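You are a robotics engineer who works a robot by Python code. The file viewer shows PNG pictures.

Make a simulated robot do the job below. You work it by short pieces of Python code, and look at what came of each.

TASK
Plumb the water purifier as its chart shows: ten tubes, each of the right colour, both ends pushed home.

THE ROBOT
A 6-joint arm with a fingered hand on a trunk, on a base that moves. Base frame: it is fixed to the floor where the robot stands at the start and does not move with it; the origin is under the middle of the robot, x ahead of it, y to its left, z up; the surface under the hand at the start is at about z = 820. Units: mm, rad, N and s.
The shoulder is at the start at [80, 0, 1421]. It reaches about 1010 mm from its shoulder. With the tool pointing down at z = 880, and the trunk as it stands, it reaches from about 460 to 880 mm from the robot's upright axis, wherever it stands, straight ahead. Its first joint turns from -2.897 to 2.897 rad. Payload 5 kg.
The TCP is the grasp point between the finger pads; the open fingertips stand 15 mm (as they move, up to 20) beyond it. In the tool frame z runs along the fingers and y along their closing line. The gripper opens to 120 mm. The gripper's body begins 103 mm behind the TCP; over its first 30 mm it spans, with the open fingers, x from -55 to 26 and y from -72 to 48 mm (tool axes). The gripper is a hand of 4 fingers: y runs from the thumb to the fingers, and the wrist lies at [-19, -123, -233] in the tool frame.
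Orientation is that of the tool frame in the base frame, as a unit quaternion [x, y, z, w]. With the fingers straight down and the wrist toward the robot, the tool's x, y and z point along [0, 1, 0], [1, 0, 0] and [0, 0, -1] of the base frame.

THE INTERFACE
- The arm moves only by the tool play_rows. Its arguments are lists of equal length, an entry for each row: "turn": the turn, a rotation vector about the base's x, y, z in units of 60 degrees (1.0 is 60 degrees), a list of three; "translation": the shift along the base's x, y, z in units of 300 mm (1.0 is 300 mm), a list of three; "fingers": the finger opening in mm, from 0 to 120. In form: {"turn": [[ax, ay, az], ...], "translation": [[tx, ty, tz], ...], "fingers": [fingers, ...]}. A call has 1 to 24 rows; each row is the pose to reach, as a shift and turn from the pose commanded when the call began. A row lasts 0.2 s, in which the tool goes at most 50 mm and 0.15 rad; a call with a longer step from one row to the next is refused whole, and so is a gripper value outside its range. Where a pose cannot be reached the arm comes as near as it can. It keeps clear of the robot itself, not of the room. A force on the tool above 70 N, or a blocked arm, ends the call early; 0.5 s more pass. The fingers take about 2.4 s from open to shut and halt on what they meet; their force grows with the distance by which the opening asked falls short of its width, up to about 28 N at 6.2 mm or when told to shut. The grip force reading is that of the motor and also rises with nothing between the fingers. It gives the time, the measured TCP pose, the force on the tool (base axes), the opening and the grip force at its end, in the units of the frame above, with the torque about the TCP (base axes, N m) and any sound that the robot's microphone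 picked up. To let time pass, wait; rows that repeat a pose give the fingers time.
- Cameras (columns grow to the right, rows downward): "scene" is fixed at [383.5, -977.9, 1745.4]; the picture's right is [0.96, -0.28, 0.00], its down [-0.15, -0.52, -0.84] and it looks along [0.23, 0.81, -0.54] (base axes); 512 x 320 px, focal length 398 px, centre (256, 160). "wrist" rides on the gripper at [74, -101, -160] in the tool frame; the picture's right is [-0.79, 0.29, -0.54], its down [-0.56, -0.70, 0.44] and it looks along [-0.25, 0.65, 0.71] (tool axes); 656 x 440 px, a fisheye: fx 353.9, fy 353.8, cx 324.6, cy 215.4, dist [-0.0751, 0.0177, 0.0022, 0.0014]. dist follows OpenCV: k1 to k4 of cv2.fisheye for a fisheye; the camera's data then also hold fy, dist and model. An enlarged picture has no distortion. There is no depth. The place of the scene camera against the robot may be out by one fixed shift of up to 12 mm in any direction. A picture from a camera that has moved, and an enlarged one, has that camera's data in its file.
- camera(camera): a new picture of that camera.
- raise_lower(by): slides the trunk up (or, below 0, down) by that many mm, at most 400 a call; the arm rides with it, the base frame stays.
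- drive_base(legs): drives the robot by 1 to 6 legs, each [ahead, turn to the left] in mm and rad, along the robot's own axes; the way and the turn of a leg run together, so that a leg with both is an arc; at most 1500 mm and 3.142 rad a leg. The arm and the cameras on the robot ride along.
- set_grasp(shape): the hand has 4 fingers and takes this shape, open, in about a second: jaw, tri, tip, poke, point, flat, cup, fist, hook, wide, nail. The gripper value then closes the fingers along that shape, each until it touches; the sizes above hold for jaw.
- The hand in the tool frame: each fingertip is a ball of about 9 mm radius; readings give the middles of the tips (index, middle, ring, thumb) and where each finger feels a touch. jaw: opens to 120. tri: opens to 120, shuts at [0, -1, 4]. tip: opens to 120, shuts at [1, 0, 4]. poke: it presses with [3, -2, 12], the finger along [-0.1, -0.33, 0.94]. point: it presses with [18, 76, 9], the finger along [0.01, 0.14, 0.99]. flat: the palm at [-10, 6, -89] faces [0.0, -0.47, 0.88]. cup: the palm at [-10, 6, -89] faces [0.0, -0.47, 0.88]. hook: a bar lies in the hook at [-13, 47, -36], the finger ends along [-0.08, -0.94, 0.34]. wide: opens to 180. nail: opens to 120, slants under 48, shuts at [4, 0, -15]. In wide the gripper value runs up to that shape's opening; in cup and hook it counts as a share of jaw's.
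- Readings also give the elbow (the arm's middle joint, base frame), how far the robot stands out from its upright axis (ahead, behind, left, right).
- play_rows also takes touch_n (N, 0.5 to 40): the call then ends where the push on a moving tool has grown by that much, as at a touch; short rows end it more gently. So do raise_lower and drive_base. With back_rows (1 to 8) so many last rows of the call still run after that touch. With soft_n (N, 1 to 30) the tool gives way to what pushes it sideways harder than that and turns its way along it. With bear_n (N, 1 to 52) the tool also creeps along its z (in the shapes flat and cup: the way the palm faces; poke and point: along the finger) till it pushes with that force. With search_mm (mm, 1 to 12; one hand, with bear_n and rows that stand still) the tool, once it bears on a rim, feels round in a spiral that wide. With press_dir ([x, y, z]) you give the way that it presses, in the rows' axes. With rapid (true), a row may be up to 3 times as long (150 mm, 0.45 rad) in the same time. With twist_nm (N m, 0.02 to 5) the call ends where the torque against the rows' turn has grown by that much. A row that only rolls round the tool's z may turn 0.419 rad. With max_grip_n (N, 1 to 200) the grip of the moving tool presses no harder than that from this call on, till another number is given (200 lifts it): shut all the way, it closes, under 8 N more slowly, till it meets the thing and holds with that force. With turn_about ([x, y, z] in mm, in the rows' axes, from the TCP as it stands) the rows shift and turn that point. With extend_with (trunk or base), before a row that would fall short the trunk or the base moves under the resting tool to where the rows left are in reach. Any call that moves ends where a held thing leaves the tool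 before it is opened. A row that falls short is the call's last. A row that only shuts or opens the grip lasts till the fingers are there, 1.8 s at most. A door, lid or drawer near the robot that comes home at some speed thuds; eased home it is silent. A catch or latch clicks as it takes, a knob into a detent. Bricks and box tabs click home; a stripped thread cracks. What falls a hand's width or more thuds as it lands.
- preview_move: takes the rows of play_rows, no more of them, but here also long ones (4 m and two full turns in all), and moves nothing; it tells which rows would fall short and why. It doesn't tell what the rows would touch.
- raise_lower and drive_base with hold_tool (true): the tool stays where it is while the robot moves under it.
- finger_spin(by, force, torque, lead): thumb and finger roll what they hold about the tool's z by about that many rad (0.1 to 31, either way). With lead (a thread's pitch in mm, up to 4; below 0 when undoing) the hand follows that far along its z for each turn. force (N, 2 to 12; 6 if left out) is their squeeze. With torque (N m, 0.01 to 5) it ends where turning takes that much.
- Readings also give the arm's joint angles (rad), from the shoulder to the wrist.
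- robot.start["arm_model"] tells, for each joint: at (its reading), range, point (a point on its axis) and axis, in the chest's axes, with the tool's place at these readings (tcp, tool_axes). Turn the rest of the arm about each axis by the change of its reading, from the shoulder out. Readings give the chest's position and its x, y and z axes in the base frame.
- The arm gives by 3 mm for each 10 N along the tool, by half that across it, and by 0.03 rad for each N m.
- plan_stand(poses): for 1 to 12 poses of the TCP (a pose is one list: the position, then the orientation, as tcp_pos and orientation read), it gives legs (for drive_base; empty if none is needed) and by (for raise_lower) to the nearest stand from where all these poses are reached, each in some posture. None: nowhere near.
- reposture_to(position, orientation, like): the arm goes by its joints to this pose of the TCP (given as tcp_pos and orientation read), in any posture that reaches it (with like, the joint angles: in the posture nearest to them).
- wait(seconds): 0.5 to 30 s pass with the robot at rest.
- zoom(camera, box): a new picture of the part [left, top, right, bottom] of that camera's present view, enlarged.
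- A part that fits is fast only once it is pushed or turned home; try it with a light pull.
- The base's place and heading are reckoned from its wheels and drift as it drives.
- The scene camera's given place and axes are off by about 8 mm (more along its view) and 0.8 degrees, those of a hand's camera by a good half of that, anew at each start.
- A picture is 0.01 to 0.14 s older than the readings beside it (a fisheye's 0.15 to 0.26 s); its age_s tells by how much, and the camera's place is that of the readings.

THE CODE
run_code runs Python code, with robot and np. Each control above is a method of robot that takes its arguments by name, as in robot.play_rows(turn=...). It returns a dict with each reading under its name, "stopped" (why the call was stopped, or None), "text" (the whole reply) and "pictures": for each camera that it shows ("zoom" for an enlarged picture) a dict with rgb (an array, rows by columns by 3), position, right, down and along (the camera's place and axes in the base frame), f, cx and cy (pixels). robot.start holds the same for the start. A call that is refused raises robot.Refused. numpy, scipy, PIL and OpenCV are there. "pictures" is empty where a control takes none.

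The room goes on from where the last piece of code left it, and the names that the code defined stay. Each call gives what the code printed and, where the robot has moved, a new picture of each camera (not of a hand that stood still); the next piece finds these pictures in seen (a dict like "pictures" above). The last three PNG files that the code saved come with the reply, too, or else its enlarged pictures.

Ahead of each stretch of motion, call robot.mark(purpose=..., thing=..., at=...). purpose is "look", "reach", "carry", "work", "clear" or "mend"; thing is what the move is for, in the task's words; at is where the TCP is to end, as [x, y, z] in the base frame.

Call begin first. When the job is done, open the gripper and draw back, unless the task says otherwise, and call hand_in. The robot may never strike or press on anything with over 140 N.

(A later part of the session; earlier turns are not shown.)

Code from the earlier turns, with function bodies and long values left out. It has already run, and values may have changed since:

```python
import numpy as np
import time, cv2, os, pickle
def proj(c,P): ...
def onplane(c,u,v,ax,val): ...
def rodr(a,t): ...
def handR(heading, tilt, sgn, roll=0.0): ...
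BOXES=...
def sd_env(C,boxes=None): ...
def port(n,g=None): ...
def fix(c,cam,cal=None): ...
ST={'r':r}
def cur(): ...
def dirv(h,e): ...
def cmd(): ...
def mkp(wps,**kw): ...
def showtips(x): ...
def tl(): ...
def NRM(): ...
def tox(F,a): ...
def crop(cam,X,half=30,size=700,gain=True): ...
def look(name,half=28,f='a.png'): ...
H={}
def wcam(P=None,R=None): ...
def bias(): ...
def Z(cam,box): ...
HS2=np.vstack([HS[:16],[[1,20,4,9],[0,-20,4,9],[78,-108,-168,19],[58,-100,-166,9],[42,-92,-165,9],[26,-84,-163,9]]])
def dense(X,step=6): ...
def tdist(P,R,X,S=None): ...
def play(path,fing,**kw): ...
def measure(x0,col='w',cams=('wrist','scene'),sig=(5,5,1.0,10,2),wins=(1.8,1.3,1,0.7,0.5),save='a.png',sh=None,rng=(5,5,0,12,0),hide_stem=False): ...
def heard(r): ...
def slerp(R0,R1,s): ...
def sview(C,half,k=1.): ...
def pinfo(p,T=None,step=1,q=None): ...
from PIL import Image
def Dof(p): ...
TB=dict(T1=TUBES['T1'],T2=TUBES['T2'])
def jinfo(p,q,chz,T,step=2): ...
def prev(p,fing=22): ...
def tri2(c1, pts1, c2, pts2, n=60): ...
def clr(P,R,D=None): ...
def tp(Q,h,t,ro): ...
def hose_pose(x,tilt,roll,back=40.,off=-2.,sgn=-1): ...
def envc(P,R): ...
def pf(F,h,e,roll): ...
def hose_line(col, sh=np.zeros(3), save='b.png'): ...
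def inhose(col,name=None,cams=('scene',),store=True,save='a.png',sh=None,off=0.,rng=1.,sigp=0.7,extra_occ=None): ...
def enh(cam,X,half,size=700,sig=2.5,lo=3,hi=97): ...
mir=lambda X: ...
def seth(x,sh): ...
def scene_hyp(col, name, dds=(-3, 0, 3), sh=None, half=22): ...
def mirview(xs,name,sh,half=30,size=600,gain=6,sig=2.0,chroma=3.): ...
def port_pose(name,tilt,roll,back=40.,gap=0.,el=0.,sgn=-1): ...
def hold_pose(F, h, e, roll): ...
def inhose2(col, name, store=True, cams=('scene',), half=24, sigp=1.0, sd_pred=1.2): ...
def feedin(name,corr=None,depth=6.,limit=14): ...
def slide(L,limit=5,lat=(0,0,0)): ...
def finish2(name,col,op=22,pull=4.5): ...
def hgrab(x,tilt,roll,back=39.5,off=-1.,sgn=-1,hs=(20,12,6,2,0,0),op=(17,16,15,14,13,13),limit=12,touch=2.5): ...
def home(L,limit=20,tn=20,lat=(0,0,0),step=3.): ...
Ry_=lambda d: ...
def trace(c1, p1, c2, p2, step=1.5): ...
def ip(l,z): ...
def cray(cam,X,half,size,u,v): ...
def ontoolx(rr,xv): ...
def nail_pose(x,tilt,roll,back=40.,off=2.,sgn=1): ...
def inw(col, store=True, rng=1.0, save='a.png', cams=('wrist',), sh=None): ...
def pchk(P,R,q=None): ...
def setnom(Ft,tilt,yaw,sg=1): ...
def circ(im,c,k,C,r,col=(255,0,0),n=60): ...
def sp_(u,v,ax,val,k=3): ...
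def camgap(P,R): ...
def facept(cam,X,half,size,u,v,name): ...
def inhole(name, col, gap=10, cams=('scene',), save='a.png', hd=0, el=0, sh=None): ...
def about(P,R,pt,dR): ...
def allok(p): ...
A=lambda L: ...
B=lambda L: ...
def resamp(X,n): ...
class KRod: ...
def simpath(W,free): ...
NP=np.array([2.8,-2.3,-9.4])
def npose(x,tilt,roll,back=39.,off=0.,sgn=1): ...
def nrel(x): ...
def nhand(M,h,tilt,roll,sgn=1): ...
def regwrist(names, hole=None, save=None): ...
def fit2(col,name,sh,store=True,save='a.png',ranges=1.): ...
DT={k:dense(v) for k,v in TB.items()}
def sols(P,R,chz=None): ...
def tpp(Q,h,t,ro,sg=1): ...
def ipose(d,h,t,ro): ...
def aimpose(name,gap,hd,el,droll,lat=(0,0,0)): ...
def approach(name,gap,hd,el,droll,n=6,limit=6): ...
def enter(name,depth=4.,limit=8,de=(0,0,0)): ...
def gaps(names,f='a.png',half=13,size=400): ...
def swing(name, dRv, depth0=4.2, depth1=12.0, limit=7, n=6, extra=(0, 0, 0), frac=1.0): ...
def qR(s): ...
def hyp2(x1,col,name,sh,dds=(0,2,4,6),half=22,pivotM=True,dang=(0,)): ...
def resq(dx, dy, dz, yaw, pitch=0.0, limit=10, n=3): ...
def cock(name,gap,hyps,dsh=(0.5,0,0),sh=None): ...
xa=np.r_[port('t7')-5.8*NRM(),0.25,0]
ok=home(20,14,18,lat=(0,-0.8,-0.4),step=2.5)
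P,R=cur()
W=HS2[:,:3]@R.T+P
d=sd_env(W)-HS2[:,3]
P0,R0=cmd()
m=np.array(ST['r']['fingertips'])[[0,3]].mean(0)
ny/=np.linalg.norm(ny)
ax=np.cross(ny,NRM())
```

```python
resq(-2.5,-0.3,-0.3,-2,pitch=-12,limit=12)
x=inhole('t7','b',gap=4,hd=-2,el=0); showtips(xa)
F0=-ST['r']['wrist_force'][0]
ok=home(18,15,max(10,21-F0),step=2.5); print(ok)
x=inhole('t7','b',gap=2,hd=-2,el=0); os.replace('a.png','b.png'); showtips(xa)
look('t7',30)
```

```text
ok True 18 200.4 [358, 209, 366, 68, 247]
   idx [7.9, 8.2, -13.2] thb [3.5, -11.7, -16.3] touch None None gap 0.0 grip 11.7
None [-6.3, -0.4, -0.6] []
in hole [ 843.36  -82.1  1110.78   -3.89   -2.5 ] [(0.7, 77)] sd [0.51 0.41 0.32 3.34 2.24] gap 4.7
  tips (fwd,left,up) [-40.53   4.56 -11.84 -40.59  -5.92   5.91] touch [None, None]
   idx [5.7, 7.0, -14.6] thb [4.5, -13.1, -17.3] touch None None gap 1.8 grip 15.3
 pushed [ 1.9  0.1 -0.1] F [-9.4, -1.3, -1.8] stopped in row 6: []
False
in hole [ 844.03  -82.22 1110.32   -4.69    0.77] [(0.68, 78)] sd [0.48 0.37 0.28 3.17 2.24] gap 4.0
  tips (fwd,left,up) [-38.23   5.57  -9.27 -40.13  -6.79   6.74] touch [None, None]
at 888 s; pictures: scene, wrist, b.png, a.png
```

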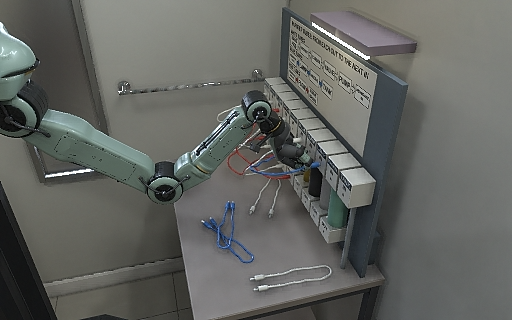

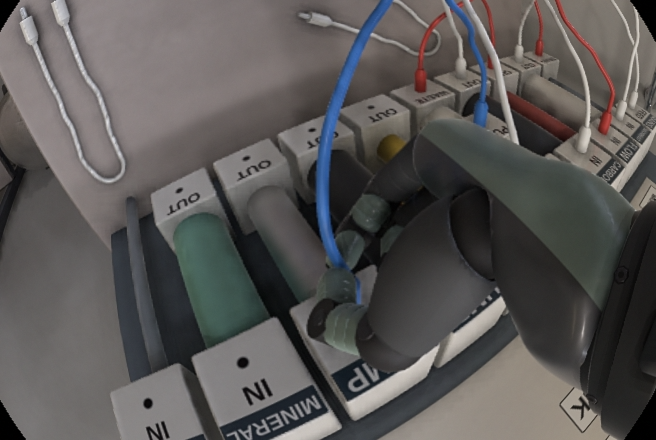

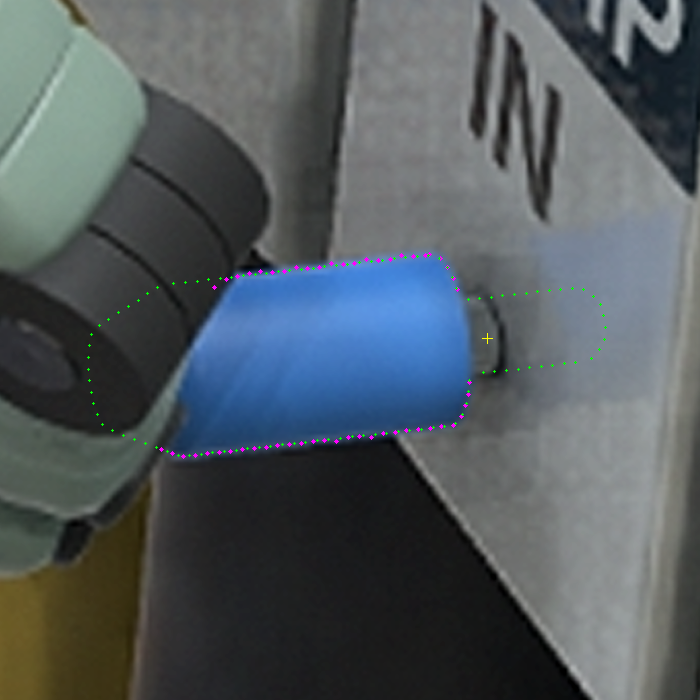

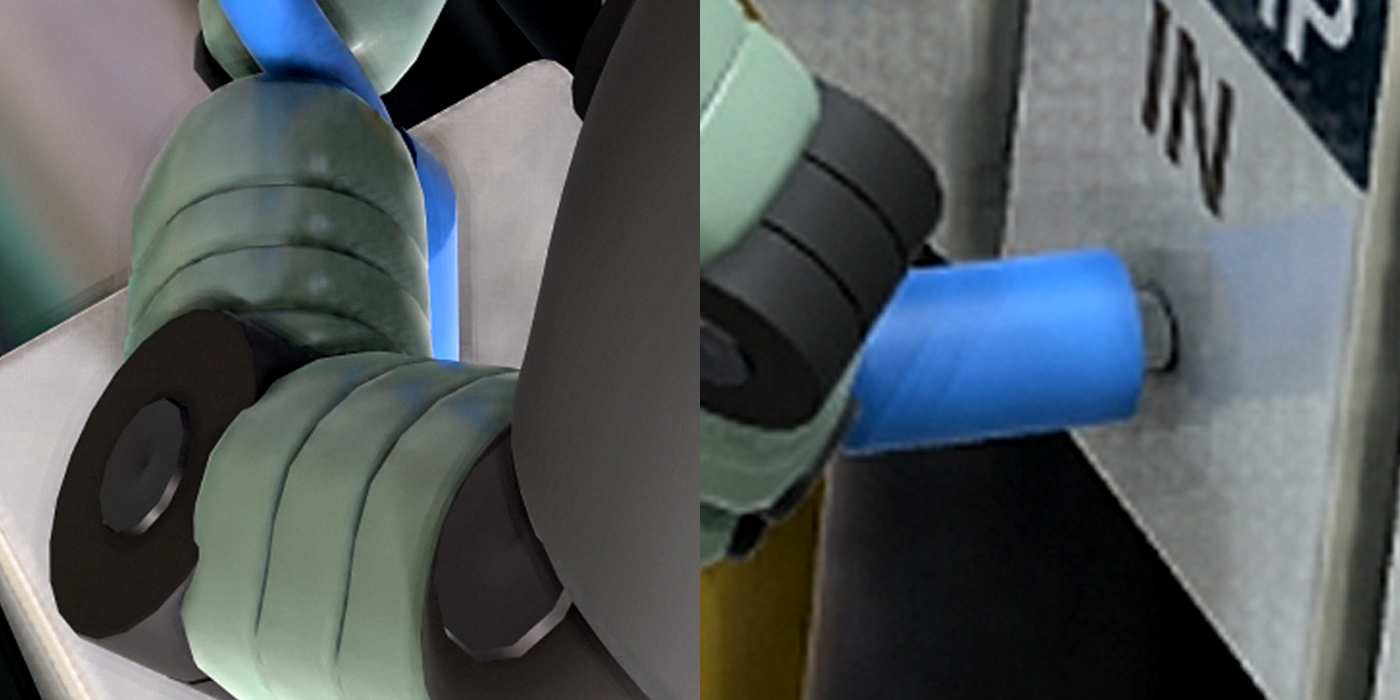

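```python
Pc,Rc=cmd(); P0=cur()[0]; lat=np.array([0,-2.2,-1.5])
p=[(Pc+NRM()*s+lat*k,Rc) for s,k in ((0,0.5),(1.5,1),(4,1),(6.5,1.1),(9,1.2),(11,1.2),(13,1.2),(15,1.2),(15,1.2))]
r=play(p,0,max_grip_n=16,touch_n=14); tl(); print(cur()[0]-P0,r['wrist_force'],r['stopped'],heard(r))
x=inhole('t7','b',gap=2,hd=-2,el=0); os.replace('a.png','b.png'); showtips(xa)
look('t7',30)
```

```text
idx [11.3, 6.7, -16.6] thb [5.8, -11.2, -17.0] touch None None gap 2.3 grip 15.8
[ 5.7 -3.6 -0.7] [-12.3, -1.0, 1.2] stopped in row 9: the force on the tool changed by as much as was asked; the commanded pose now lies on the row's line, as far along as the tool got ['heard: snap']
in hole [ 848.    -82.74 1110.09    1.62    0.86] [(0.59, 76)] sd [0.42 0.33 0.24 3.61 2.67] gap 0.1
  tips (fwd,left,up) [-37.81  -0.1  -11.9  -35.05  -9.88   3.83] touch [None, None]
at 890 s; pictures: scene, wrist, b.png, a.png
```

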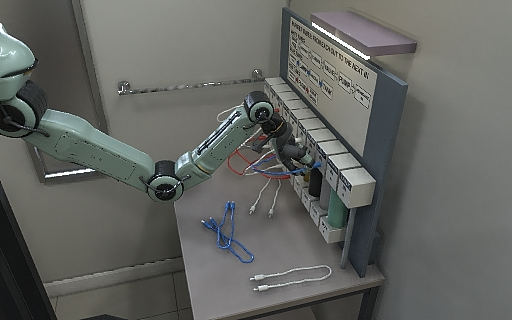

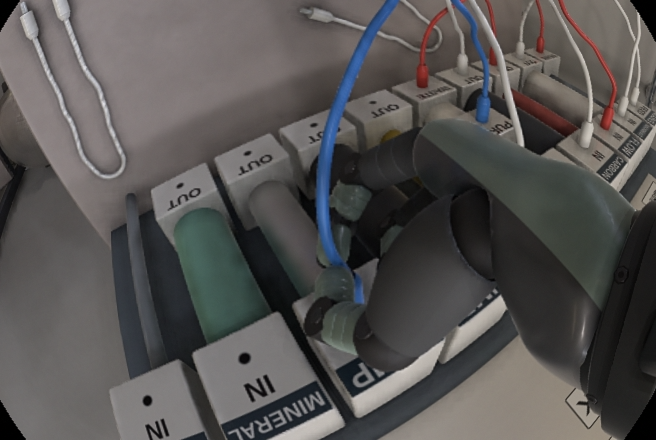

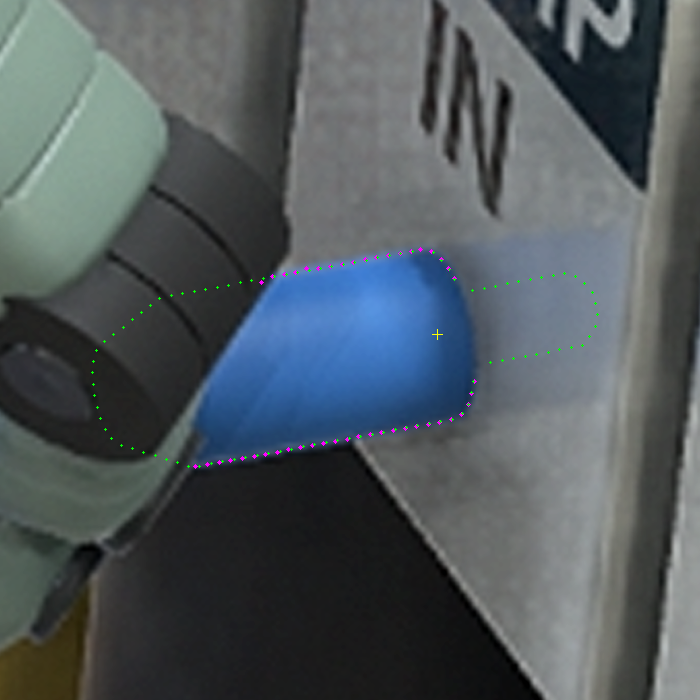

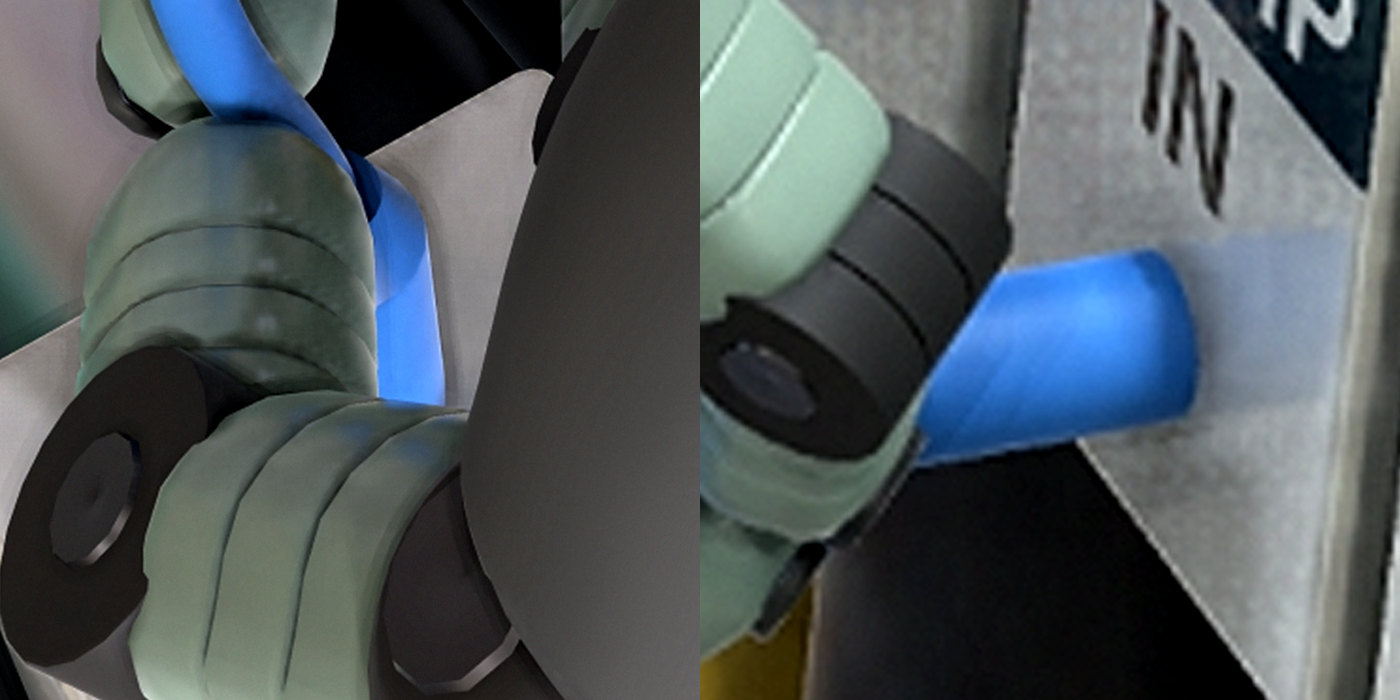

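```python
r=finish2('t7','b',op=22,pull=8)
x=inhole('t7','b',gap=0.3); showtips(np.r_[port('t7'),0.25,0])
print(TB['T3'].round(),TB['T9'].round(),TB['T2'].round())
```

```text
pull [1.09, 0.95, 1.04] [-7.8 -0.1 -2.2]
   idx [4.7, 20.5, -15.5] thb [3.1, -21.3, -16.3] touch None None gap 22.4 grip 0.0
 F [-0.9, 0.3, 0.1]
in hole [ 847.92  -82.77 1110.06    1.17    1.48] [(0.66, 77)] sd [0.38 0.33 0.24 3.03 2.24] gap 0.1
  tips (fwd,left,up) [-43.87  11.84 -20.95 -44.81 -16.71   9.63] touch [None, None]
[[ 847.  225.  910.]
 [ 816.  225.  909.]
 [ 781.  218.  911.]
 [ 742.  188.  922.]
 [ 705.  155.  940.]
 [ 675.  128.  960.]
 [ 668.  112.  980.]
 [ 676.  102. 1002.]
 [ 700.   95. 1029.]
 [ 735.   86. 1061.]
 [ 775.   76. 1097.]
 [ 816.   71. 1110.]
 [ 847.   71. 1110.]] [[ 847.  148.  910.]
 [ 816.  148.  910.]
 [ 775.  160.  908.]
 [ 730.  195.  935.]
 [ 690.  235.  965.]
 [ 675.  255. 1000.]
 [ 700.  275. 1040.]
 [ 745.  292. 1075.]
 [ 790.  300. 1103.]
 [ 817.  302. 1110.]
 [ 847.  302. 1110.]] [[ 846.  379.  910.]
 [ 816.  379.  910.]
 [ 797.  376.  913.]
 [ 780.  368.  918.]
 [ 764.  358.  925.]
 [ 748.  349.  933.]
 [ 733.  339.  941.]
 [ 718.  329.  950.]
 [ 703.  320.  958.]
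 [ 686.  312.  965.]
 [ 670.  302.  971.]
 [ 658.  288.  977.]
 [ 655.  270.  983.]
 [ 665.  257.  993.]
 [ 681.  255. 1003.]
 [ 697.  254. 1015.]
 [ 712.  250. 1028.]
 [ 724.  244. 1042.]
 [ 737.  239. 1056.]
 [ 751.  237. 1070.]
 [ 766.  236. 1083.]
 [ 781.  232. 1095.]
 [ 798.  227. 1104.]
 [ 817.  225. 1110.]
 [ 847.  225. 1110.]]
at 893 s; pictures: scene, wrist, a.png
```

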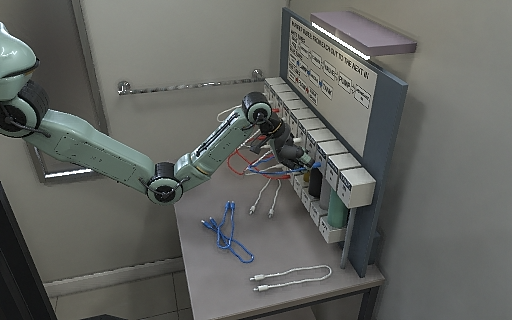

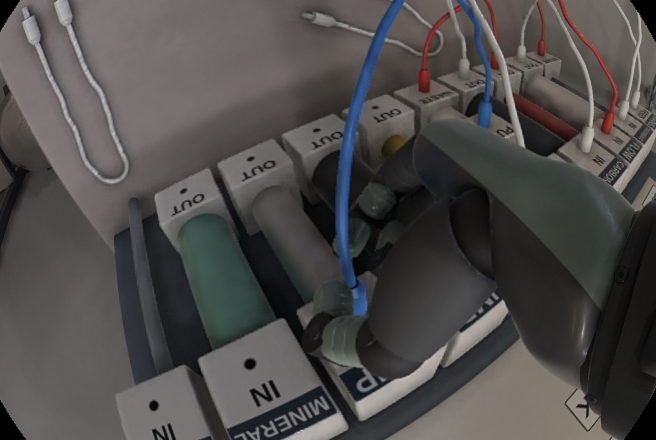

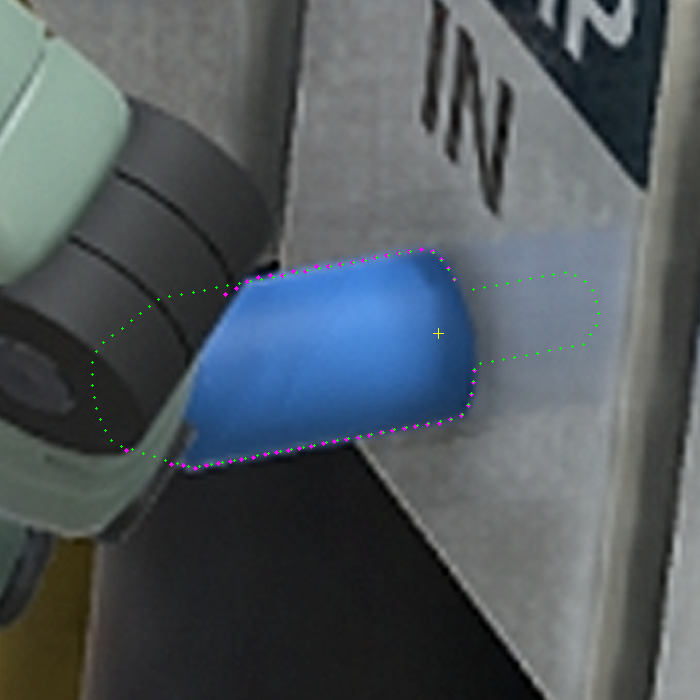

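```python
Pc,Rc=cmd(); z=Rc[:,2]; up=np.array([0,0.7,0.7])
robot.mark(purpose='clear',thing='blue tube at LAMP IN',at=[700,-110,1170])
R2=handR(-60,15,-1,-10)
wps=[(Pc+up*14-NRM()*4,Rc),(Pc+up*40-NRM()*25,Rc),(np.array([720,-100,1175.]),slerp(Rc,R2,0.4)),(np.array([640,-140,1150.]),slerp(Rc,R2,0.8))]
p=mkp(wps,v=35,w=0.1); print(len(p),allok(p)); pinfo(p,TB,2)
```

```text
16 False
0  [ 814.  -85. 1105.] [ 0.08  0.78  1.62  0.09 -1.74 -2.15] arm 187 env 18 
2  [ 787.  -68. 1131.] [ 0.06  0.78  1.72  0.07 -1.86 -2.06] arm 214 env 43 
4  [ 763.  -78. 1147.] [ 0.07  0.8   1.77  0.07 -1.95 -1.89] arm 220 env 57 
6 NO [ 740.  -90. 1162.] [ 0.1   0.83  1.81  0.09 -2.01 -1.71] arm 229 env 75 
8 NO [ 716. -102. 1172.] [ 0.13  0.85  1.85  0.11 -2.01 -1.53] arm 235 env 95 
10 NO [ 691. -114. 1166.] [ 0.17  0.84  1.9   0.14 -2.01 -1.36] arm 231 env 111 
12 NO [ 666. -127. 1158.] [ 0.22  0.82  1.95  0.17 -2.01 -1.19] arm 226 env 129 
14 NO [ 644. -138. 1151.] [ 0.26  0.81  1.99  0.22 -2.01 -1.03] arm 222 env 147 
15 NO [ 640. -140. 1150.] [ 0.27  0.8   1.99  0.22 -2.01 -1.01] arm 221 env 150
at 893 s; pictures: none, as the robot has not moved
```

```python
cS=fix(Z('scene',[215,125,325,225]),'scene'); im=cv2.resize(cS['rgb'],None,fx=2.6,fy=2.6,interpolation=cv2.INTER_CUBIC); print(cS['rgb'].shape)
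im=np.clip(im.astype(float)*1.5,0,255).astype(np.uint8)
for n,X in TB.items():
    for u,v in proj(cS,X)*2.6: cv2.circle(im,(int(u),int(v)),3,(0,255,0),-1)
Image.fromarray(im).save('a.png')
```

```text
(320, 512, 3)
at 893 s; pictures: a.png
```

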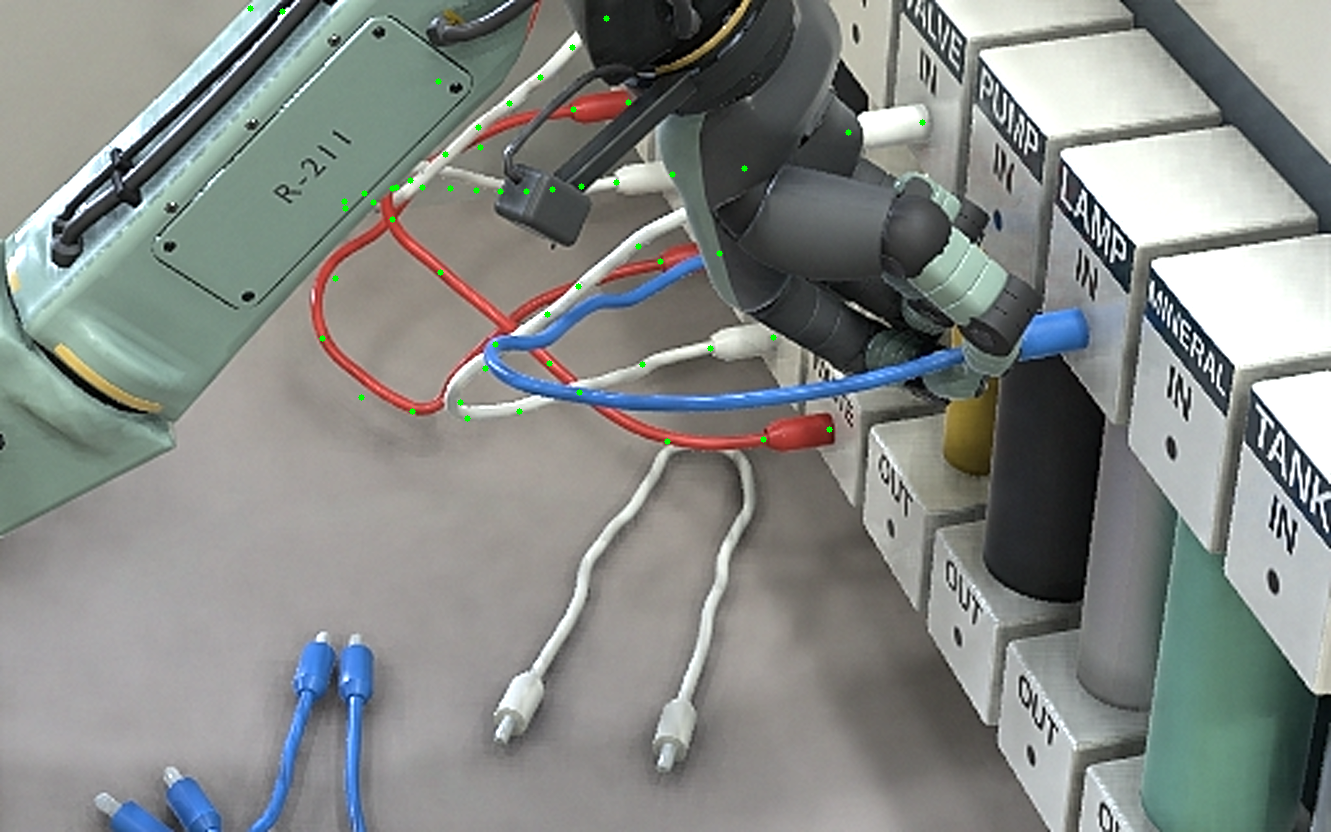

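```python
cW=fix(wcam(),'wrist')
pS=np.array([(950,358),(850,383),(750,400),(650,402),(570,395),(510,378),(490,355),(500,343),(540,340),(590,305),(640,295),(690,265)])/2.6
A=tri2(cW,[(346,270),(343,220),(345,180),(350,140),(359,100),(372,60),(385,25),(396,3)],cS,pS[:7])
B=tri2(cW,[(486,90),(486,60),(478,30),(466,5)],cS,pS[7:])
for u,v in pS[3:9]:
    print([onplane(cS,u,v,1,y).round() for y in (-40,0,40,80,120)])
```

```text
(346, 270) [ 797.4  -86.  1109.4] 1.3
(343, 220) [ 773.8  -78.  1099.1] 0.0
(345, 180) [ 756.1  -70.7 1092.3] 0.1
(350, 140) [ 739.8  -62.1 1085.8] 0.0
(359, 100) [ 724.3  -51.2 1079.3] 0.0
(372, 60) [ 708.8  -37.2 1072.3] 0.1
(385, 25) [ 693.3  -24.2 1067.5] 0.1
(396, 3) [ 683.4  -12.3 1062.8] 0.1
(486, 90) [ 742.6   42.4 1080.9] 2.7
(486, 60) [772.5 155.7 998.2] 0.0
(478, 30) [ 729.3  117.8 1015.3] 0.0
(466, 5) [ 701.9   92.2 1022.5] 0.0
[array([ 701.,  -40., 1075.]), array([ 714.,    0., 1047.]), array([ 727.,   40., 1018.]), array([740.,  80., 989.]), array([753., 120., 960.])]
[array([ 670.,  -40., 1084.]), array([ 682.,    0., 1055.]), array([ 694.,   40., 1027.]), array([706.,  80., 998.]), array([718., 120., 970.])]
[array([ 648.,  -40., 1095.]), array([ 659.,    0., 1067.]), array([ 670.,   40., 1039.]), array([ 680.,   80., 1011.]), array([691., 120., 983.])]
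[array([ 641.,  -40., 1106.]), array([ 651.,    0., 1079.]), array([ 662.,   40., 1051.]), array([ 672.,   80., 1024.]), array([683., 120., 996.])]
[array([ 644.,  -40., 1111.]), array([ 655.,    0., 1083.]), array([ 666.,   40., 1056.]), array([ 676.,   80., 1029.]), array([ 687.,  120., 1001.])]
[array([ 659.,  -40., 1110.]), array([ 670.,    0., 1082.]), array([ 682.,   40., 1055.]), array([ 693.,   80., 1027.]), array([ 704.,  120., 1000.])]
at 893 s; pictures: none, as the robot has not moved
```

```python
T6=np.array([(847,-83,1110),(817,-83,1110),(774,-78,1099),(740,-62,1086),(709,-37,1072),(683,-12,1063),(667,25,1050),(668,58,1040),(680,78,1030),(702,92,1022),(729,118,1015),(772,145,1003),(817,148,1010),(847,148,1010)],float)
TB['T6']=T6; DT['T6']=dense(T6); TT=TB; DD=DT
def tp(u,v,z=827.3,c=None): return onplane(c or cS,u/2.6,v/2.6,2,z)
for a_,b_ in (((669,748),(686,700)),((510,718),(533,678))):
    F=tp(*a_);Bk=tp(*b_); print(F,Bk,tox(F,(F-Bk)/np.linalg.norm(F-Bk)))
xA=measure(np.r_[tp(669,748),-108,0],'w',cams=('scene',),sig=(5,5,0.3,10,1),save='a.png'); xB=measure(np.r_[tp(510,718),-125,0],'w',cams=('scene',),sig=(5,5,0.3,10,1),save='b.png')
WBp=np.array([tp(u,v,823.5) for u,v in ((686,700),(705,635),(722,560),(747,510),(745,465),(710,450),(670,452),(635,505),(590,560),(575,615),(535,678))]); print(WBp.round())
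print(HS2.round()); print(BOXES)
```

```text
[743.84  50.46 827.3 ] [760.64  79.21 827.3 ] [ 743.84   50.46  827.3  -120.31   -0.  ]
[683.01  87.41 827.3 ] [699.91 111.14 827.3 ] [ 683.01   87.41  827.3  -125.47    0.  ]
plug [ 743.83   50.21  827.31 -118.14   -0.21] [(0.95, 81)] sd [0.13 0.35 0.3  0.19 0.36]
plug [ 682.35   85.64  827.31 -123.99   -0.07] [(0.96, 84)] sd [0.12 0.36 0.3  0.22 0.37]
[[762.  84. 824.]
 [784. 125. 824.]
 [809. 176. 824.]
 [833. 210. 824.]
 [844. 245. 824.]
 [831. 262. 824.]
 [812. 265. 823.]
 [783. 228. 824.]
 [750. 192. 824.]
 [732. 154. 823.]
 [702. 115. 824.]]
[[   3.   30.  -22.   11.]
 [   6.   40.  -48.   12.]
 [  10.   35.  -95.   15.]
 [   1.  -40.  -24.   13.]
 [   0.  -45.  -65.   16.]
 [   0.  -35. -100.   25.]
 [ -14.   42.  -30.   11.]
 [ -12.   12.  -33.   11.]
 [ -42.   30.  -36.   12.]
 [ -36.   -2.  -45.   12.]
 [ -45.   30.  -95.   15.]
 [ -15.   10. -110.   40.]
 [ -15.  -35. -130.   42.]
 [ -19.  -70. -165.   45.]
 [ -19.  -95. -195.   45.]
 [ -19. -123. -233.   62.]
 [   5.    8.  -14.   10.]
 [   3.  -12.  -16.   10.]
 [  78. -108. -168.   19.]
 [  58. -100. -166.    9.]
 [  42.  -92. -165.    9.]
 [  26.  -84. -163.    9.]]
[([420, -305, 780], [960, 525, 820]), ([847.0893224116985, np.float64(-273.72067365077555), 1092.1044047157807], [922.0893224116985, np.float64(493.20194218809297), 1168.1044047157807]), ([847.0893224116985, np.float64(-196.72927189090126), 892.1354642953279], [922.0893224116985, np.float64(493.20194218809297), 946.1354642953279]), ([847.0893224116985, 111.23633514859586, 992.1199345055543], [922.0893224116985, 185.23633514859586, 1046.1199345055543]), ([855.0893224116985, np.float64(-196.72927189090126), 910.1354642953279], [922.0893224116985, np.float64(493.20194218809297), 1110.1044047157807]),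 ([912.0893224116985, -300, 820], [957.0893224116985, 510, 1480]), ([-300, 660, 0], [1100, 800, 2500]), ([150, 605, 1110], [890, 665, 1140])]
at 893 s; pictures: a.png, b.png
```

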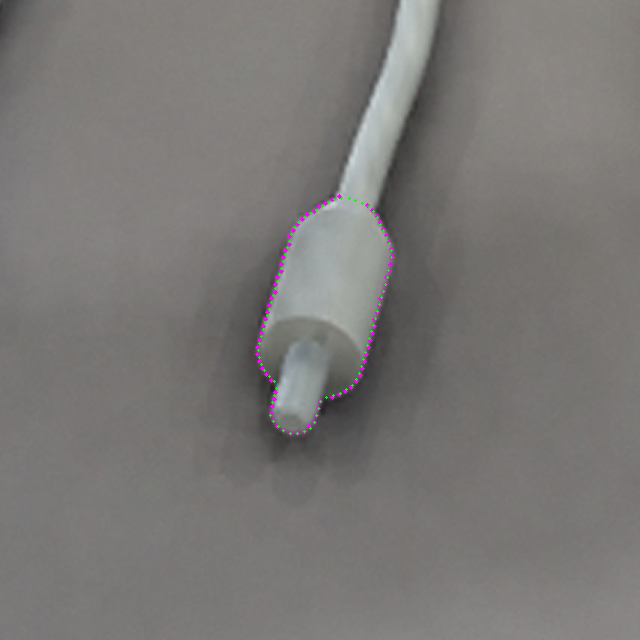

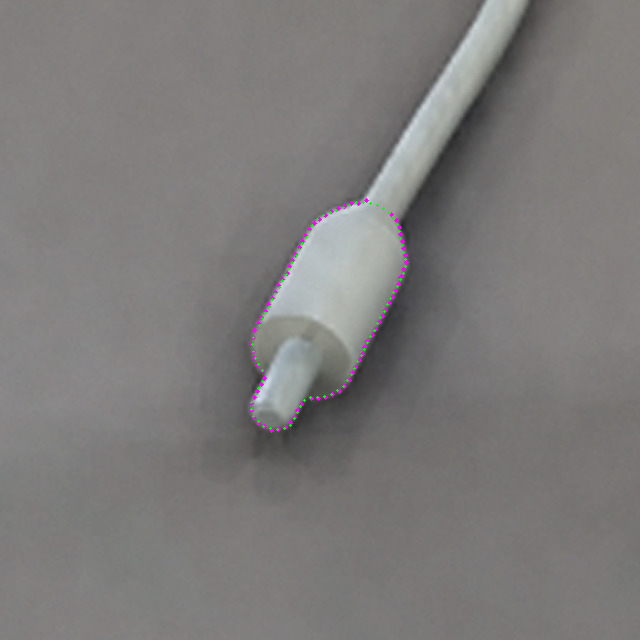

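```python
ALL=np.vstack([DT[k] for k in ('T2','T3','T9','T6')])
idx=[i for i in range(len(HS2)) if i not in (16,17)]
def score(P,R):
    W=HS2[:,:3]@R.T+P; e=(sd_env(W[idx])-HS2[idx,3]).min(); t=tdist(P,R,ALL)[0]; return e,t
res=[]
for nm,x in (('A',xA),('B',xB)):
  for back in (11,39):
    for sg in (1,-1):
      for tilt in range(-60,61,10):
        for roll in range(-40,41,10):
          for yw in (-25,0,25) if back==11 else (0,):
            xx=x.copy(); xx[:3]=x[:3]-back*dirv(x[3],0); xx[3]+=yw
            P,R,up=npose(xx,tilt,roll,0,0,sg); e,t=score(P,R)
            if e>-1 and t>0: res.append((min(e+8,t),nm,back,sg,tilt,roll,yw,round(e),round(t),P,R))
res.sort(key=lambda r:-r[0]); print(len(res))
for r in res[:25]: print(r[1:9],sols(r[9],r[10]))
print([r[1:9] for r in res if r[2]==39][:20])
```

```text
73
('B', 11, -1, -10, 0, 25, 8, 20) [[-0.11, 0.28, 1.63, -0.03, -1.24, 0.33, 132]]
('B', 11, 1, -40, 0, -25, 6, 25) [[0.13, 0.48, 1.22, 0.91, -1.62, -2.4, 134]]
('A', 11, 1, -40, 0, -25, 6, 27) [[0.18, 0.78, 0.68, 0.91, -1.59, -2.68, 81]]
('B', 11, 1, -40, 0, 25, 5, 23) []
('B', 11, -1, -20, 0, -25, 5, 22) [[-0.31, 0.28, 1.59, -0.56, -1.4, 1.42, 129]]
('B', 11, -1, -20, 0, 0, 5, 31) [[-0.18, 0.22, 1.67, -0.24, -1.21, 0.9, 127]]
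('B', 11, -1, -20, 0, 25, 5, 41) [[-0.04, 0.25, 1.63, 0.17, -1.17, 0.3, 127]]
('B', 11, 1, -50, 0, -25, 4, 40) [[0.17, 0.42, 1.25, 1.03, -1.55, -2.55, 113]]
('B', 11, 1, -50, 0, 0, 4, 42) [[0.16, 0.71, 0.74, 0.98, -1.8, -2.96, 97]]
('B', 11, 1, -50, 0, 25, 4, 43) []
('B', 39, 1, -50, 0, 0, 4, 30) [[0.12, 0.78, 0.62, 0.98, -1.74, -2.99, 82]]
('A', 11, 1, -50, 0, -25, 4, 61) [[0.21, 0.71, 0.74, 1.03, -1.56, -2.81, 102]]
('A', 11, 1, -50, 0, 0, 4, 61) []
('B', 11, -1, -10, 0, 0, 8, 11) [[-0.23, 0.29, 1.61, -0.36, -1.34, 0.86, 133]]
('B', 11, 1, -60, 0, -25, 2, 56) [[0.2, 0.37, 1.24, 1.15, -1.48, -2.72, 83]]
('B', 11, 1, -60, 0, 0, 2, 66) []
('B', 11, 1, -60, 0, 25, 2, 72) []
('B', 39, 1, -60, 0, 0, 2, 46) []
('B', 11, -1, 0, 10, 25, 2, 14) [[-0.21, 0.21, 1.67, -0.3, -1.11, 0.39, 125]]
('A', 11, -1, 0, 10, 25, 2, 14) [[-0.09, 0.34, 1.48, -0.12, -1.01, 0.17, 125]]
('B', 11, 1, -20, -10, 0, 2, 15) []
('A', 11, 1, -60, 0, -25, 2, 70) [[0.24, 0.67, 0.72, 1.16, -1.53, -2.98, 83]]
('A', 11, 1, -60, 0, 0, 2, 86) []
('A', 39, 1, -60, 0, 0, 2, 64) []
('B', 39, -1, -20, 0, 0, 5, 10) [[-0.22, 0.27, 1.6, -0.27, -1.2, 0.94, 128]]
[('B', 39, 1, -50, 0, 0, 4, 30), ('B', 39, 1, -60, 0, 0, 2, 46), ('A', 39, 1, -60, 0, 0, 2, 64), ('B', 39, -1, -20, 0, 0, 5, 10), ('B', 39, -1, -20, 10, 0, 1, 18), ('B', 39, 1, -30, -10, 0, 1, 8), ('A', 39, -1, -20, 10, 0, 1, 8), ('B', 39, 1, -40, -10, 0, 0, 18), ('B', 39, -1, -30, 10, 0, -1, 38), ('A', 39, -1, -30, 10, 0, -1, 16), ('B', 39, -1, -20, -10, 0, -1, 4), ('B', 39, 1, -40, 0, 0, 6, 1), ('A', 39, 1, -40, 10, 0, 0, 1), ('B', 39, -1, -10, 10, 0, 2, 0)]
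at 893 s; pictures: none, as the robot has not moved
```

```python
def nomhold(tilt,sg=1,back=39.):
    at=np.array([sg*np.cos(np.radians(tilt)),0,np.sin(np.radians(tilt))]); H['Ft']=NP+back*at; H['at']=at
ALLT=np.vstack(list(DT.values()))
def pc(name,roll,hd=0,el=0,gap=0):
    P,R=hold_pose(port(name)-NRM()*gap,hd,el,roll); P=P+bias(); s=sols(P,R)
    return '%s roll %d: env %d cam %d tubes %s D %d %s'%(name,roll,envc(P,R),camgap(P,R),clr(P,R)[3:],Dof([(P,R)]),s[:1])
for tilt in (20,30):
    nomhold(tilt); print('tilt',tilt)
    for n in ('t4','t6'):
        for ro in (-20,0,20,40,60): print(pc(n,ro))
nomhold(20)
for n in ('t8','t9'):
    for ro in (40,70,100): print(pc(n,ro))
for n in ('b5','b6','b7','b8'):
    for ro in (90,105,120): print(pc(n,ro))
```

```text
tilt 20
t4 roll -20: env 29 cam 55 tubes [38, 83, 91] D 717 [[-0.48, 1.08, 0.81, -1.1, -1.86, 1.75, 109]]
t4 roll 0: env 29 cam 69 tubes [23, 100, 93] D 686 [[-0.4, 1.04, 1.05, -0.79, -1.94, 1.74, 144]]
t4 roll 20: env 29 cam 25 tubes [14, 109, 82] D 658 [[-0.3, 1.01, 1.21, -0.43, -2.0, 1.81, 146]]
t4 roll 40: env 29 cam 21 tubes [5, 121, 71] D 639 [[-0.17, 0.97, 1.32, -0.03, -2.01, 1.95, 146]]
t4 roll 60: env 29 cam 28 tubes [6, 135, 62] D 631 [[-0.05, 0.91, 1.36, 0.36, -1.93, 2.08, 146]]
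t6 roll -20: env 28 cam 13 tubes [22, 149, 37] D 661 [[-0.27, 0.89, 1.2, -1.09, -1.79, 1.47, 108]]
t6 roll 0: env 28 cam 30 tubes [27, 225, 22] D 642 [[-0.18, 0.93, 1.3, -0.75, -1.91, 1.49, 143]]
t6 roll 20: env 28 cam 25 tubes [38, 241, 14] D 632 [[-0.06, 0.95, 1.36, -0.37, -2.01, 1.6, 146]]
t6 roll 40: env 28 cam 20 tubes [51, 244, 5] D 632 []
t6 roll 60: env 28 cam 23 tubes [65, 239, 5] D 643 [[0.19, 0.93, 1.3, 0.44, -1.97, 1.88, 146]]
tilt 30
t4 roll -20: env 29 cam 70 tubes [34, 84, 91] D 687 [[-0.5, 0.94, 1.04, -1.16, -1.78, 1.76, 130]]
t4 roll 0: env 29 cam 93 tubes [21, 100, 84] D 656 [[-0.42, 0.93, 1.23, -0.84, -1.86, 1.8, 156]]
t4 roll 20: env 29 cam 52 tubes [14, 108, 74] D 629 [[-0.32, 0.91, 1.37, -0.49, -1.93, 1.89, 175]]
t4 roll 40: env 29 cam 49 tubes [6, 120, 64] D 609 [[-0.2, 0.88, 1.46, -0.1, -1.94, 2.05, 178]]
t4 roll 60: env 29 cam 58 tubes [6, 134, 57] D 600 [[-0.08, 0.82, 1.5, 0.28, -1.86, 2.2, 164]]
t6 roll -20: env 29 cam 43 tubes [23, 151, 30] D 630 [[-0.28, 0.78, 1.36, -1.09, -1.68, 1.53, 129]]
t6 roll 0: env 29 cam 55 tubes [27, 222, 20] D 610 [[-0.19, 0.82, 1.46, -0.76, -1.81, 1.57, 155]]
t6 roll 20: env 29 cam 52 tubes [38, 240, 14] D 599 [[-0.08, 0.85, 1.51, -0.39, -1.92, 1.69, 174]]
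t6 roll 40: env 29 cam 48 tubes [50, 244, 5] D 598 [[0.05, 0.86, 1.51, 0.0, -1.96, 1.85, 178]]
t6 roll 60: env 29 cam 52 tubes [64, 234, 4] D 607 [[0.17, 0.84, 1.47, 0.39, -1.91, 2.01, 163]]
t8 roll 40: env 27 cam 18 tubes [197, 355, 51] D 661 [[0.3, 1.02, 1.2, 0.11, -1.96, 1.54, 145]]
t8 roll 70: env 27 cam 68 tubes [218, 357, 67] D 705 [[0.45, 1.08, 0.91, 0.64, -1.89, 1.65, 132]]
t8 roll 100: env 27 cam 62 tubes [221, 336, 68] D 753 []
t9 roll 40: env 27 cam 68 tubes [273, 417, 122] D 688 [[0.41, 1.09, 1.03, 0.14, -1.88, 1.44, 145]]
t9 roll 70: env 27 cam 89 tubes [294, 424, 143] D 742 [[0.55, 1.26, 0.51, 0.62, -1.77, 1.44, 160]]
t9 roll 100: env 27 cam 135 tubes [298, 407, 144] D 795 []
b5 roll 90: env 11 cam 23 tubes [105, 70, 28] D 718 [[0.21, 0.75, 0.8, 0.92, -1.44, 1.64, 89]]
b5 roll 105: env 11 cam 12 tubes [103, 67, 83] D 749 [[0.24, 0.9, 0.33, 1.21, -1.39, 1.37, 84]]
b5 roll 120: env -5 cam 4 tubes [96, 64, 110] D 783 []
b6 roll 90: env 11 cam 15 tubes [152, 146, 88] D 736 [[0.32, 0.85, 0.6, 0.93, -1.48, 1.49, 89]]
b6 roll 105: env 11 cam 12 tubes [161, 143, 127] D 769 []
b6 roll 120: env -5 cam 7 tubes [156, 138, 147] D 803 []
b7 roll 90: env 28 cam 61 tubes [208, 223, 137] D 762 []
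b7 roll 105: env 15 cam 68 tubes [218, 220, 144] D 796 []
b7 roll 120: env -5 cam 68 tubes [216, 213, 152] D 830 []
b8 roll 90: env 27 cam 74 tubes [273, 300, 165] D 794 []
b8 roll 105: env 15 cam 84 tubes [284, 297, 173] D 829 []
b8 roll 120: env -5 cam 89 tubes [279, 288, 183] D 863 []
at 893 s; pictures: none, as the robot has not moved
```

```python
Pc,Rc=cmd(); up=np.array([0,0.7,0.7])
xg=xB.copy(); xg[:3]=xB[:3]-12*dirv(xB[3],0); xg[3]-=15
Pg,Rg,ug=npose(xg,-45,0,0,0,1); print(pchk(Pg,Rg),score(Pg,Rg))
Ra=handR(8,58,-1,-30); Rb=handR(25,55,-1,-8)
zg=Rg[:,2]
wps=[(Pc+up*12-NRM()*5,Rc),(Pc+up*24-NRM()*32,slerp(Rc,Ra,0.3)),(np.array([715,-85,1130.]),Ra),(np.array([635,-85,1075.]),slerp(Ra,Rb,0.6)),(np.array([610,-30,950.]),Rb),(Pg-zg*60+[0,0,8],Rg)]
p=mkp(wps,v=40,w=0.1); print(len(p),allok(p)); pinfo(p,TB,1)
```

```text
[694. 103. 823.] tubes [298, 154, 173, 36, 84, 34] env -1  [ 0.15  0.55  1.07  0.97 -1.69 -2.62] D 682 (np.float64(5.063030862436449), np.float64(34.4112247645612))
16 True
0  [ 812.  -86. 1104.] [ 0.09  0.77  1.63  0.11 -1.74 -2.16] arm 188 env 21 T6 -7
1  [ 795.  -78. 1112.] [ 0.11  0.74  1.71  0.19 -1.79 -2.16] arm 204 env 41 T6 1
2  [ 771.  -77. 1119.] [ 0.16  0.7   1.81  0.32 -1.84 -2.17] arm 194 env 70 T6 11
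3  [ 745.  -80. 1124.] [ 0.23  0.66  1.9   0.47 -1.87 -2.17] arm 186 env 100 T6 20
4  [ 719.  -84. 1125.] [ 0.3   0.63  1.96  0.62 -1.9  -2.17] arm 181 env 130 
5  [ 692.  -85. 1114.] [ 0.36  0.58  2.    0.76 -1.93 -2.16] arm 178 env 156 
6  [ 665.  -85. 1095.] [ 0.42  0.53  2.01  0.89 -1.96 -2.16] arm 177 env 181 
7  [ 641.  -81. 1073.] [ 0.46  0.48  2.01  0.99 -1.97 -2.17] arm 178 env 201 
8  [ 628.  -70. 1042.] [ 0.48  0.42  1.98  1.04 -1.95 -2.21] arm 181 env 213 
9  [ 621.  -55. 1006.] [ 0.47  0.35  1.95  1.05 -1.91 -2.27] arm 183 env 178 
10  [615. -38. 971.] [ 0.45  0.3   1.89  1.07 -1.88 -2.33] arm 178 env 143 
11  [618. -16. 942.] [ 0.41  0.29  1.81  1.06 -1.86 -2.38] arm 168 env 115 
12  [631.  13. 919.] [ 0.35  0.34  1.69  1.05 -1.86 -2.4 ] arm 156 env 93 
13  [646.  43. 897.] [ 0.28  0.4   1.54  1.03 -1.86 -2.44] arm 148 env 72 
14  [658.  66. 880.] [ 0.23  0.45  1.4   1.01 -1.85 -2.47] arm 145 env 56 
15  [662.  75. 873.] [ 0.21  0.48  1.34  1.01 -1.85 -2.49] arm 145 env 49
at 893 s; pictures: none, as the robot has not moved
```

```python
robot.mark(purpose='clear',thing='blue tube at LAMP IN',at=[715,-85,1130])
r=play(p[:5],[24,26,28,30,30]); print(r['stopped'],r['wrist_force'])
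robot.mark(purpose='reach',thing='white tube lying under the loops, to draw it out',at=Pg.round().tolist())
r=play(p[5:]+p[-1:],30); print(r['stopped'],r['wrist_force'],heard(r))
xB=measure(xB,'w',sig=(5,5,0.5,10,1),rng=(4,4,0,4,0))
```

```text
None [-0.4, 0.5, 0.3]
None [0.1, 0.6, -0.5] []
plug [ 679.78   84.39  827.44 -124.03    0.34] [(0.99, 68), (0, 0)] sd [0.34 0.91 0.47 0.24 0.33]
at 897 s; pictures: scene, wrist, a.png
```

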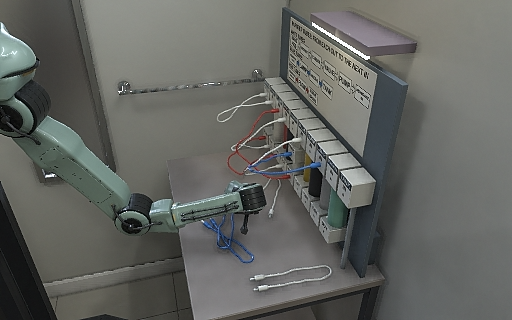

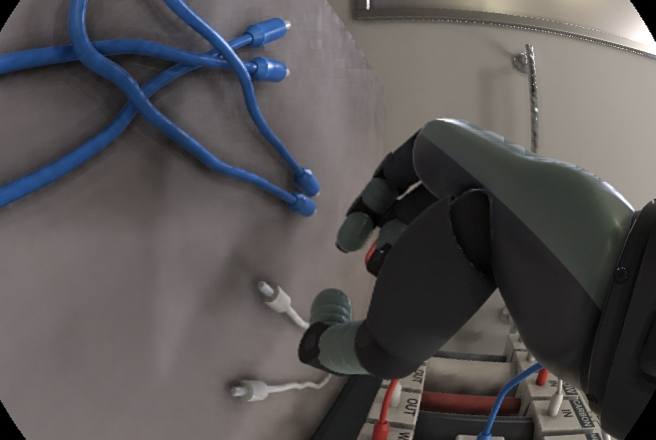

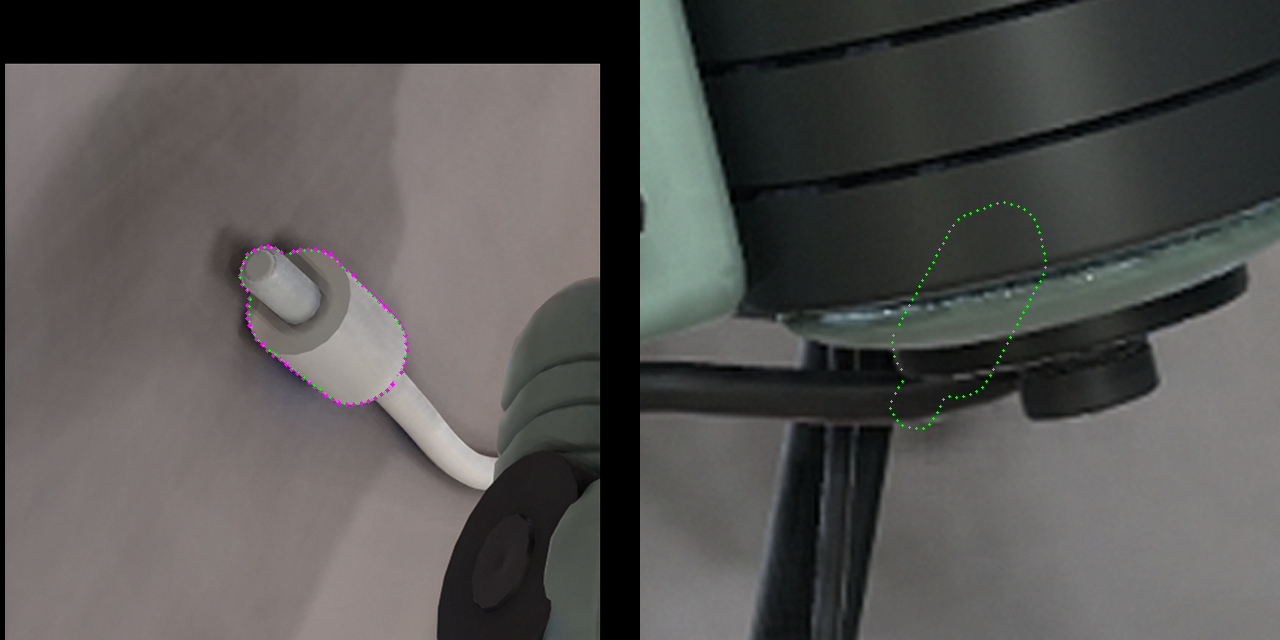

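```python
xg=xB.copy(); xg[:3]=xB[:3]-13*dirv(xB[3],0); xg[3]-=12; xg[4]=0
Pg,Rg,ug=npose(xg,-45,0,0,0,1); Pg=Pg-bias(); print(pchk(Pg,Rg)); zg=Rg[:,2]
p=[(Pg-zg*a+[0,0,b],Rg) for a,b in ((32,10),(15,11),(4,11))]
r=play(p,30); 
r=play([(Pg+[0,0,b],Rg) for b in (7,4,1.5,-1,-1)],30,touch_n=2.5); print(r['stopped'],r['wrist_force']); showtips(xB)
r=play([(cmd()[0]+[0,0,0.8],cmd()[1])]*5,0,max_grip_n=8); tl(); showtips(xB); print(r['wrist_force'])
Image.fromarray(np.hstack([crop(k,xg[:3],40) for k in ('wrist','scene')])).save('a.png')
```

```text
[692. 103. 823.] tubes [298, 156, 175, 38, 87, 32] env -1  [ 0.15  0.57  1.03  0.97 -1.73 -2.67] D 688
None [-0.4, 0.7, -0.8]
  tips (fwd,left,up) [-14.99 -24.6    1.76  -3.18  23.3    5.11] touch [None, None]
   idx [5.0, 11.0, -13.9] thb [3.5, -18.1, -17.6] touch [3.4, 4.3, -11.2] [5.6, -9.6, -14.1] gap 8.0 grip 4.0
  tips (fwd,left,up) [-11.94 -13.42   2.72  -4.38  14.73   6.32] touch [array([-13.54,  -6.24,   1.95]), array([-7.13,  6.62,  2.39])]
[-0.9, -0.6, 0.0]
at 901 s; pictures: scene, wrist, a.png
```

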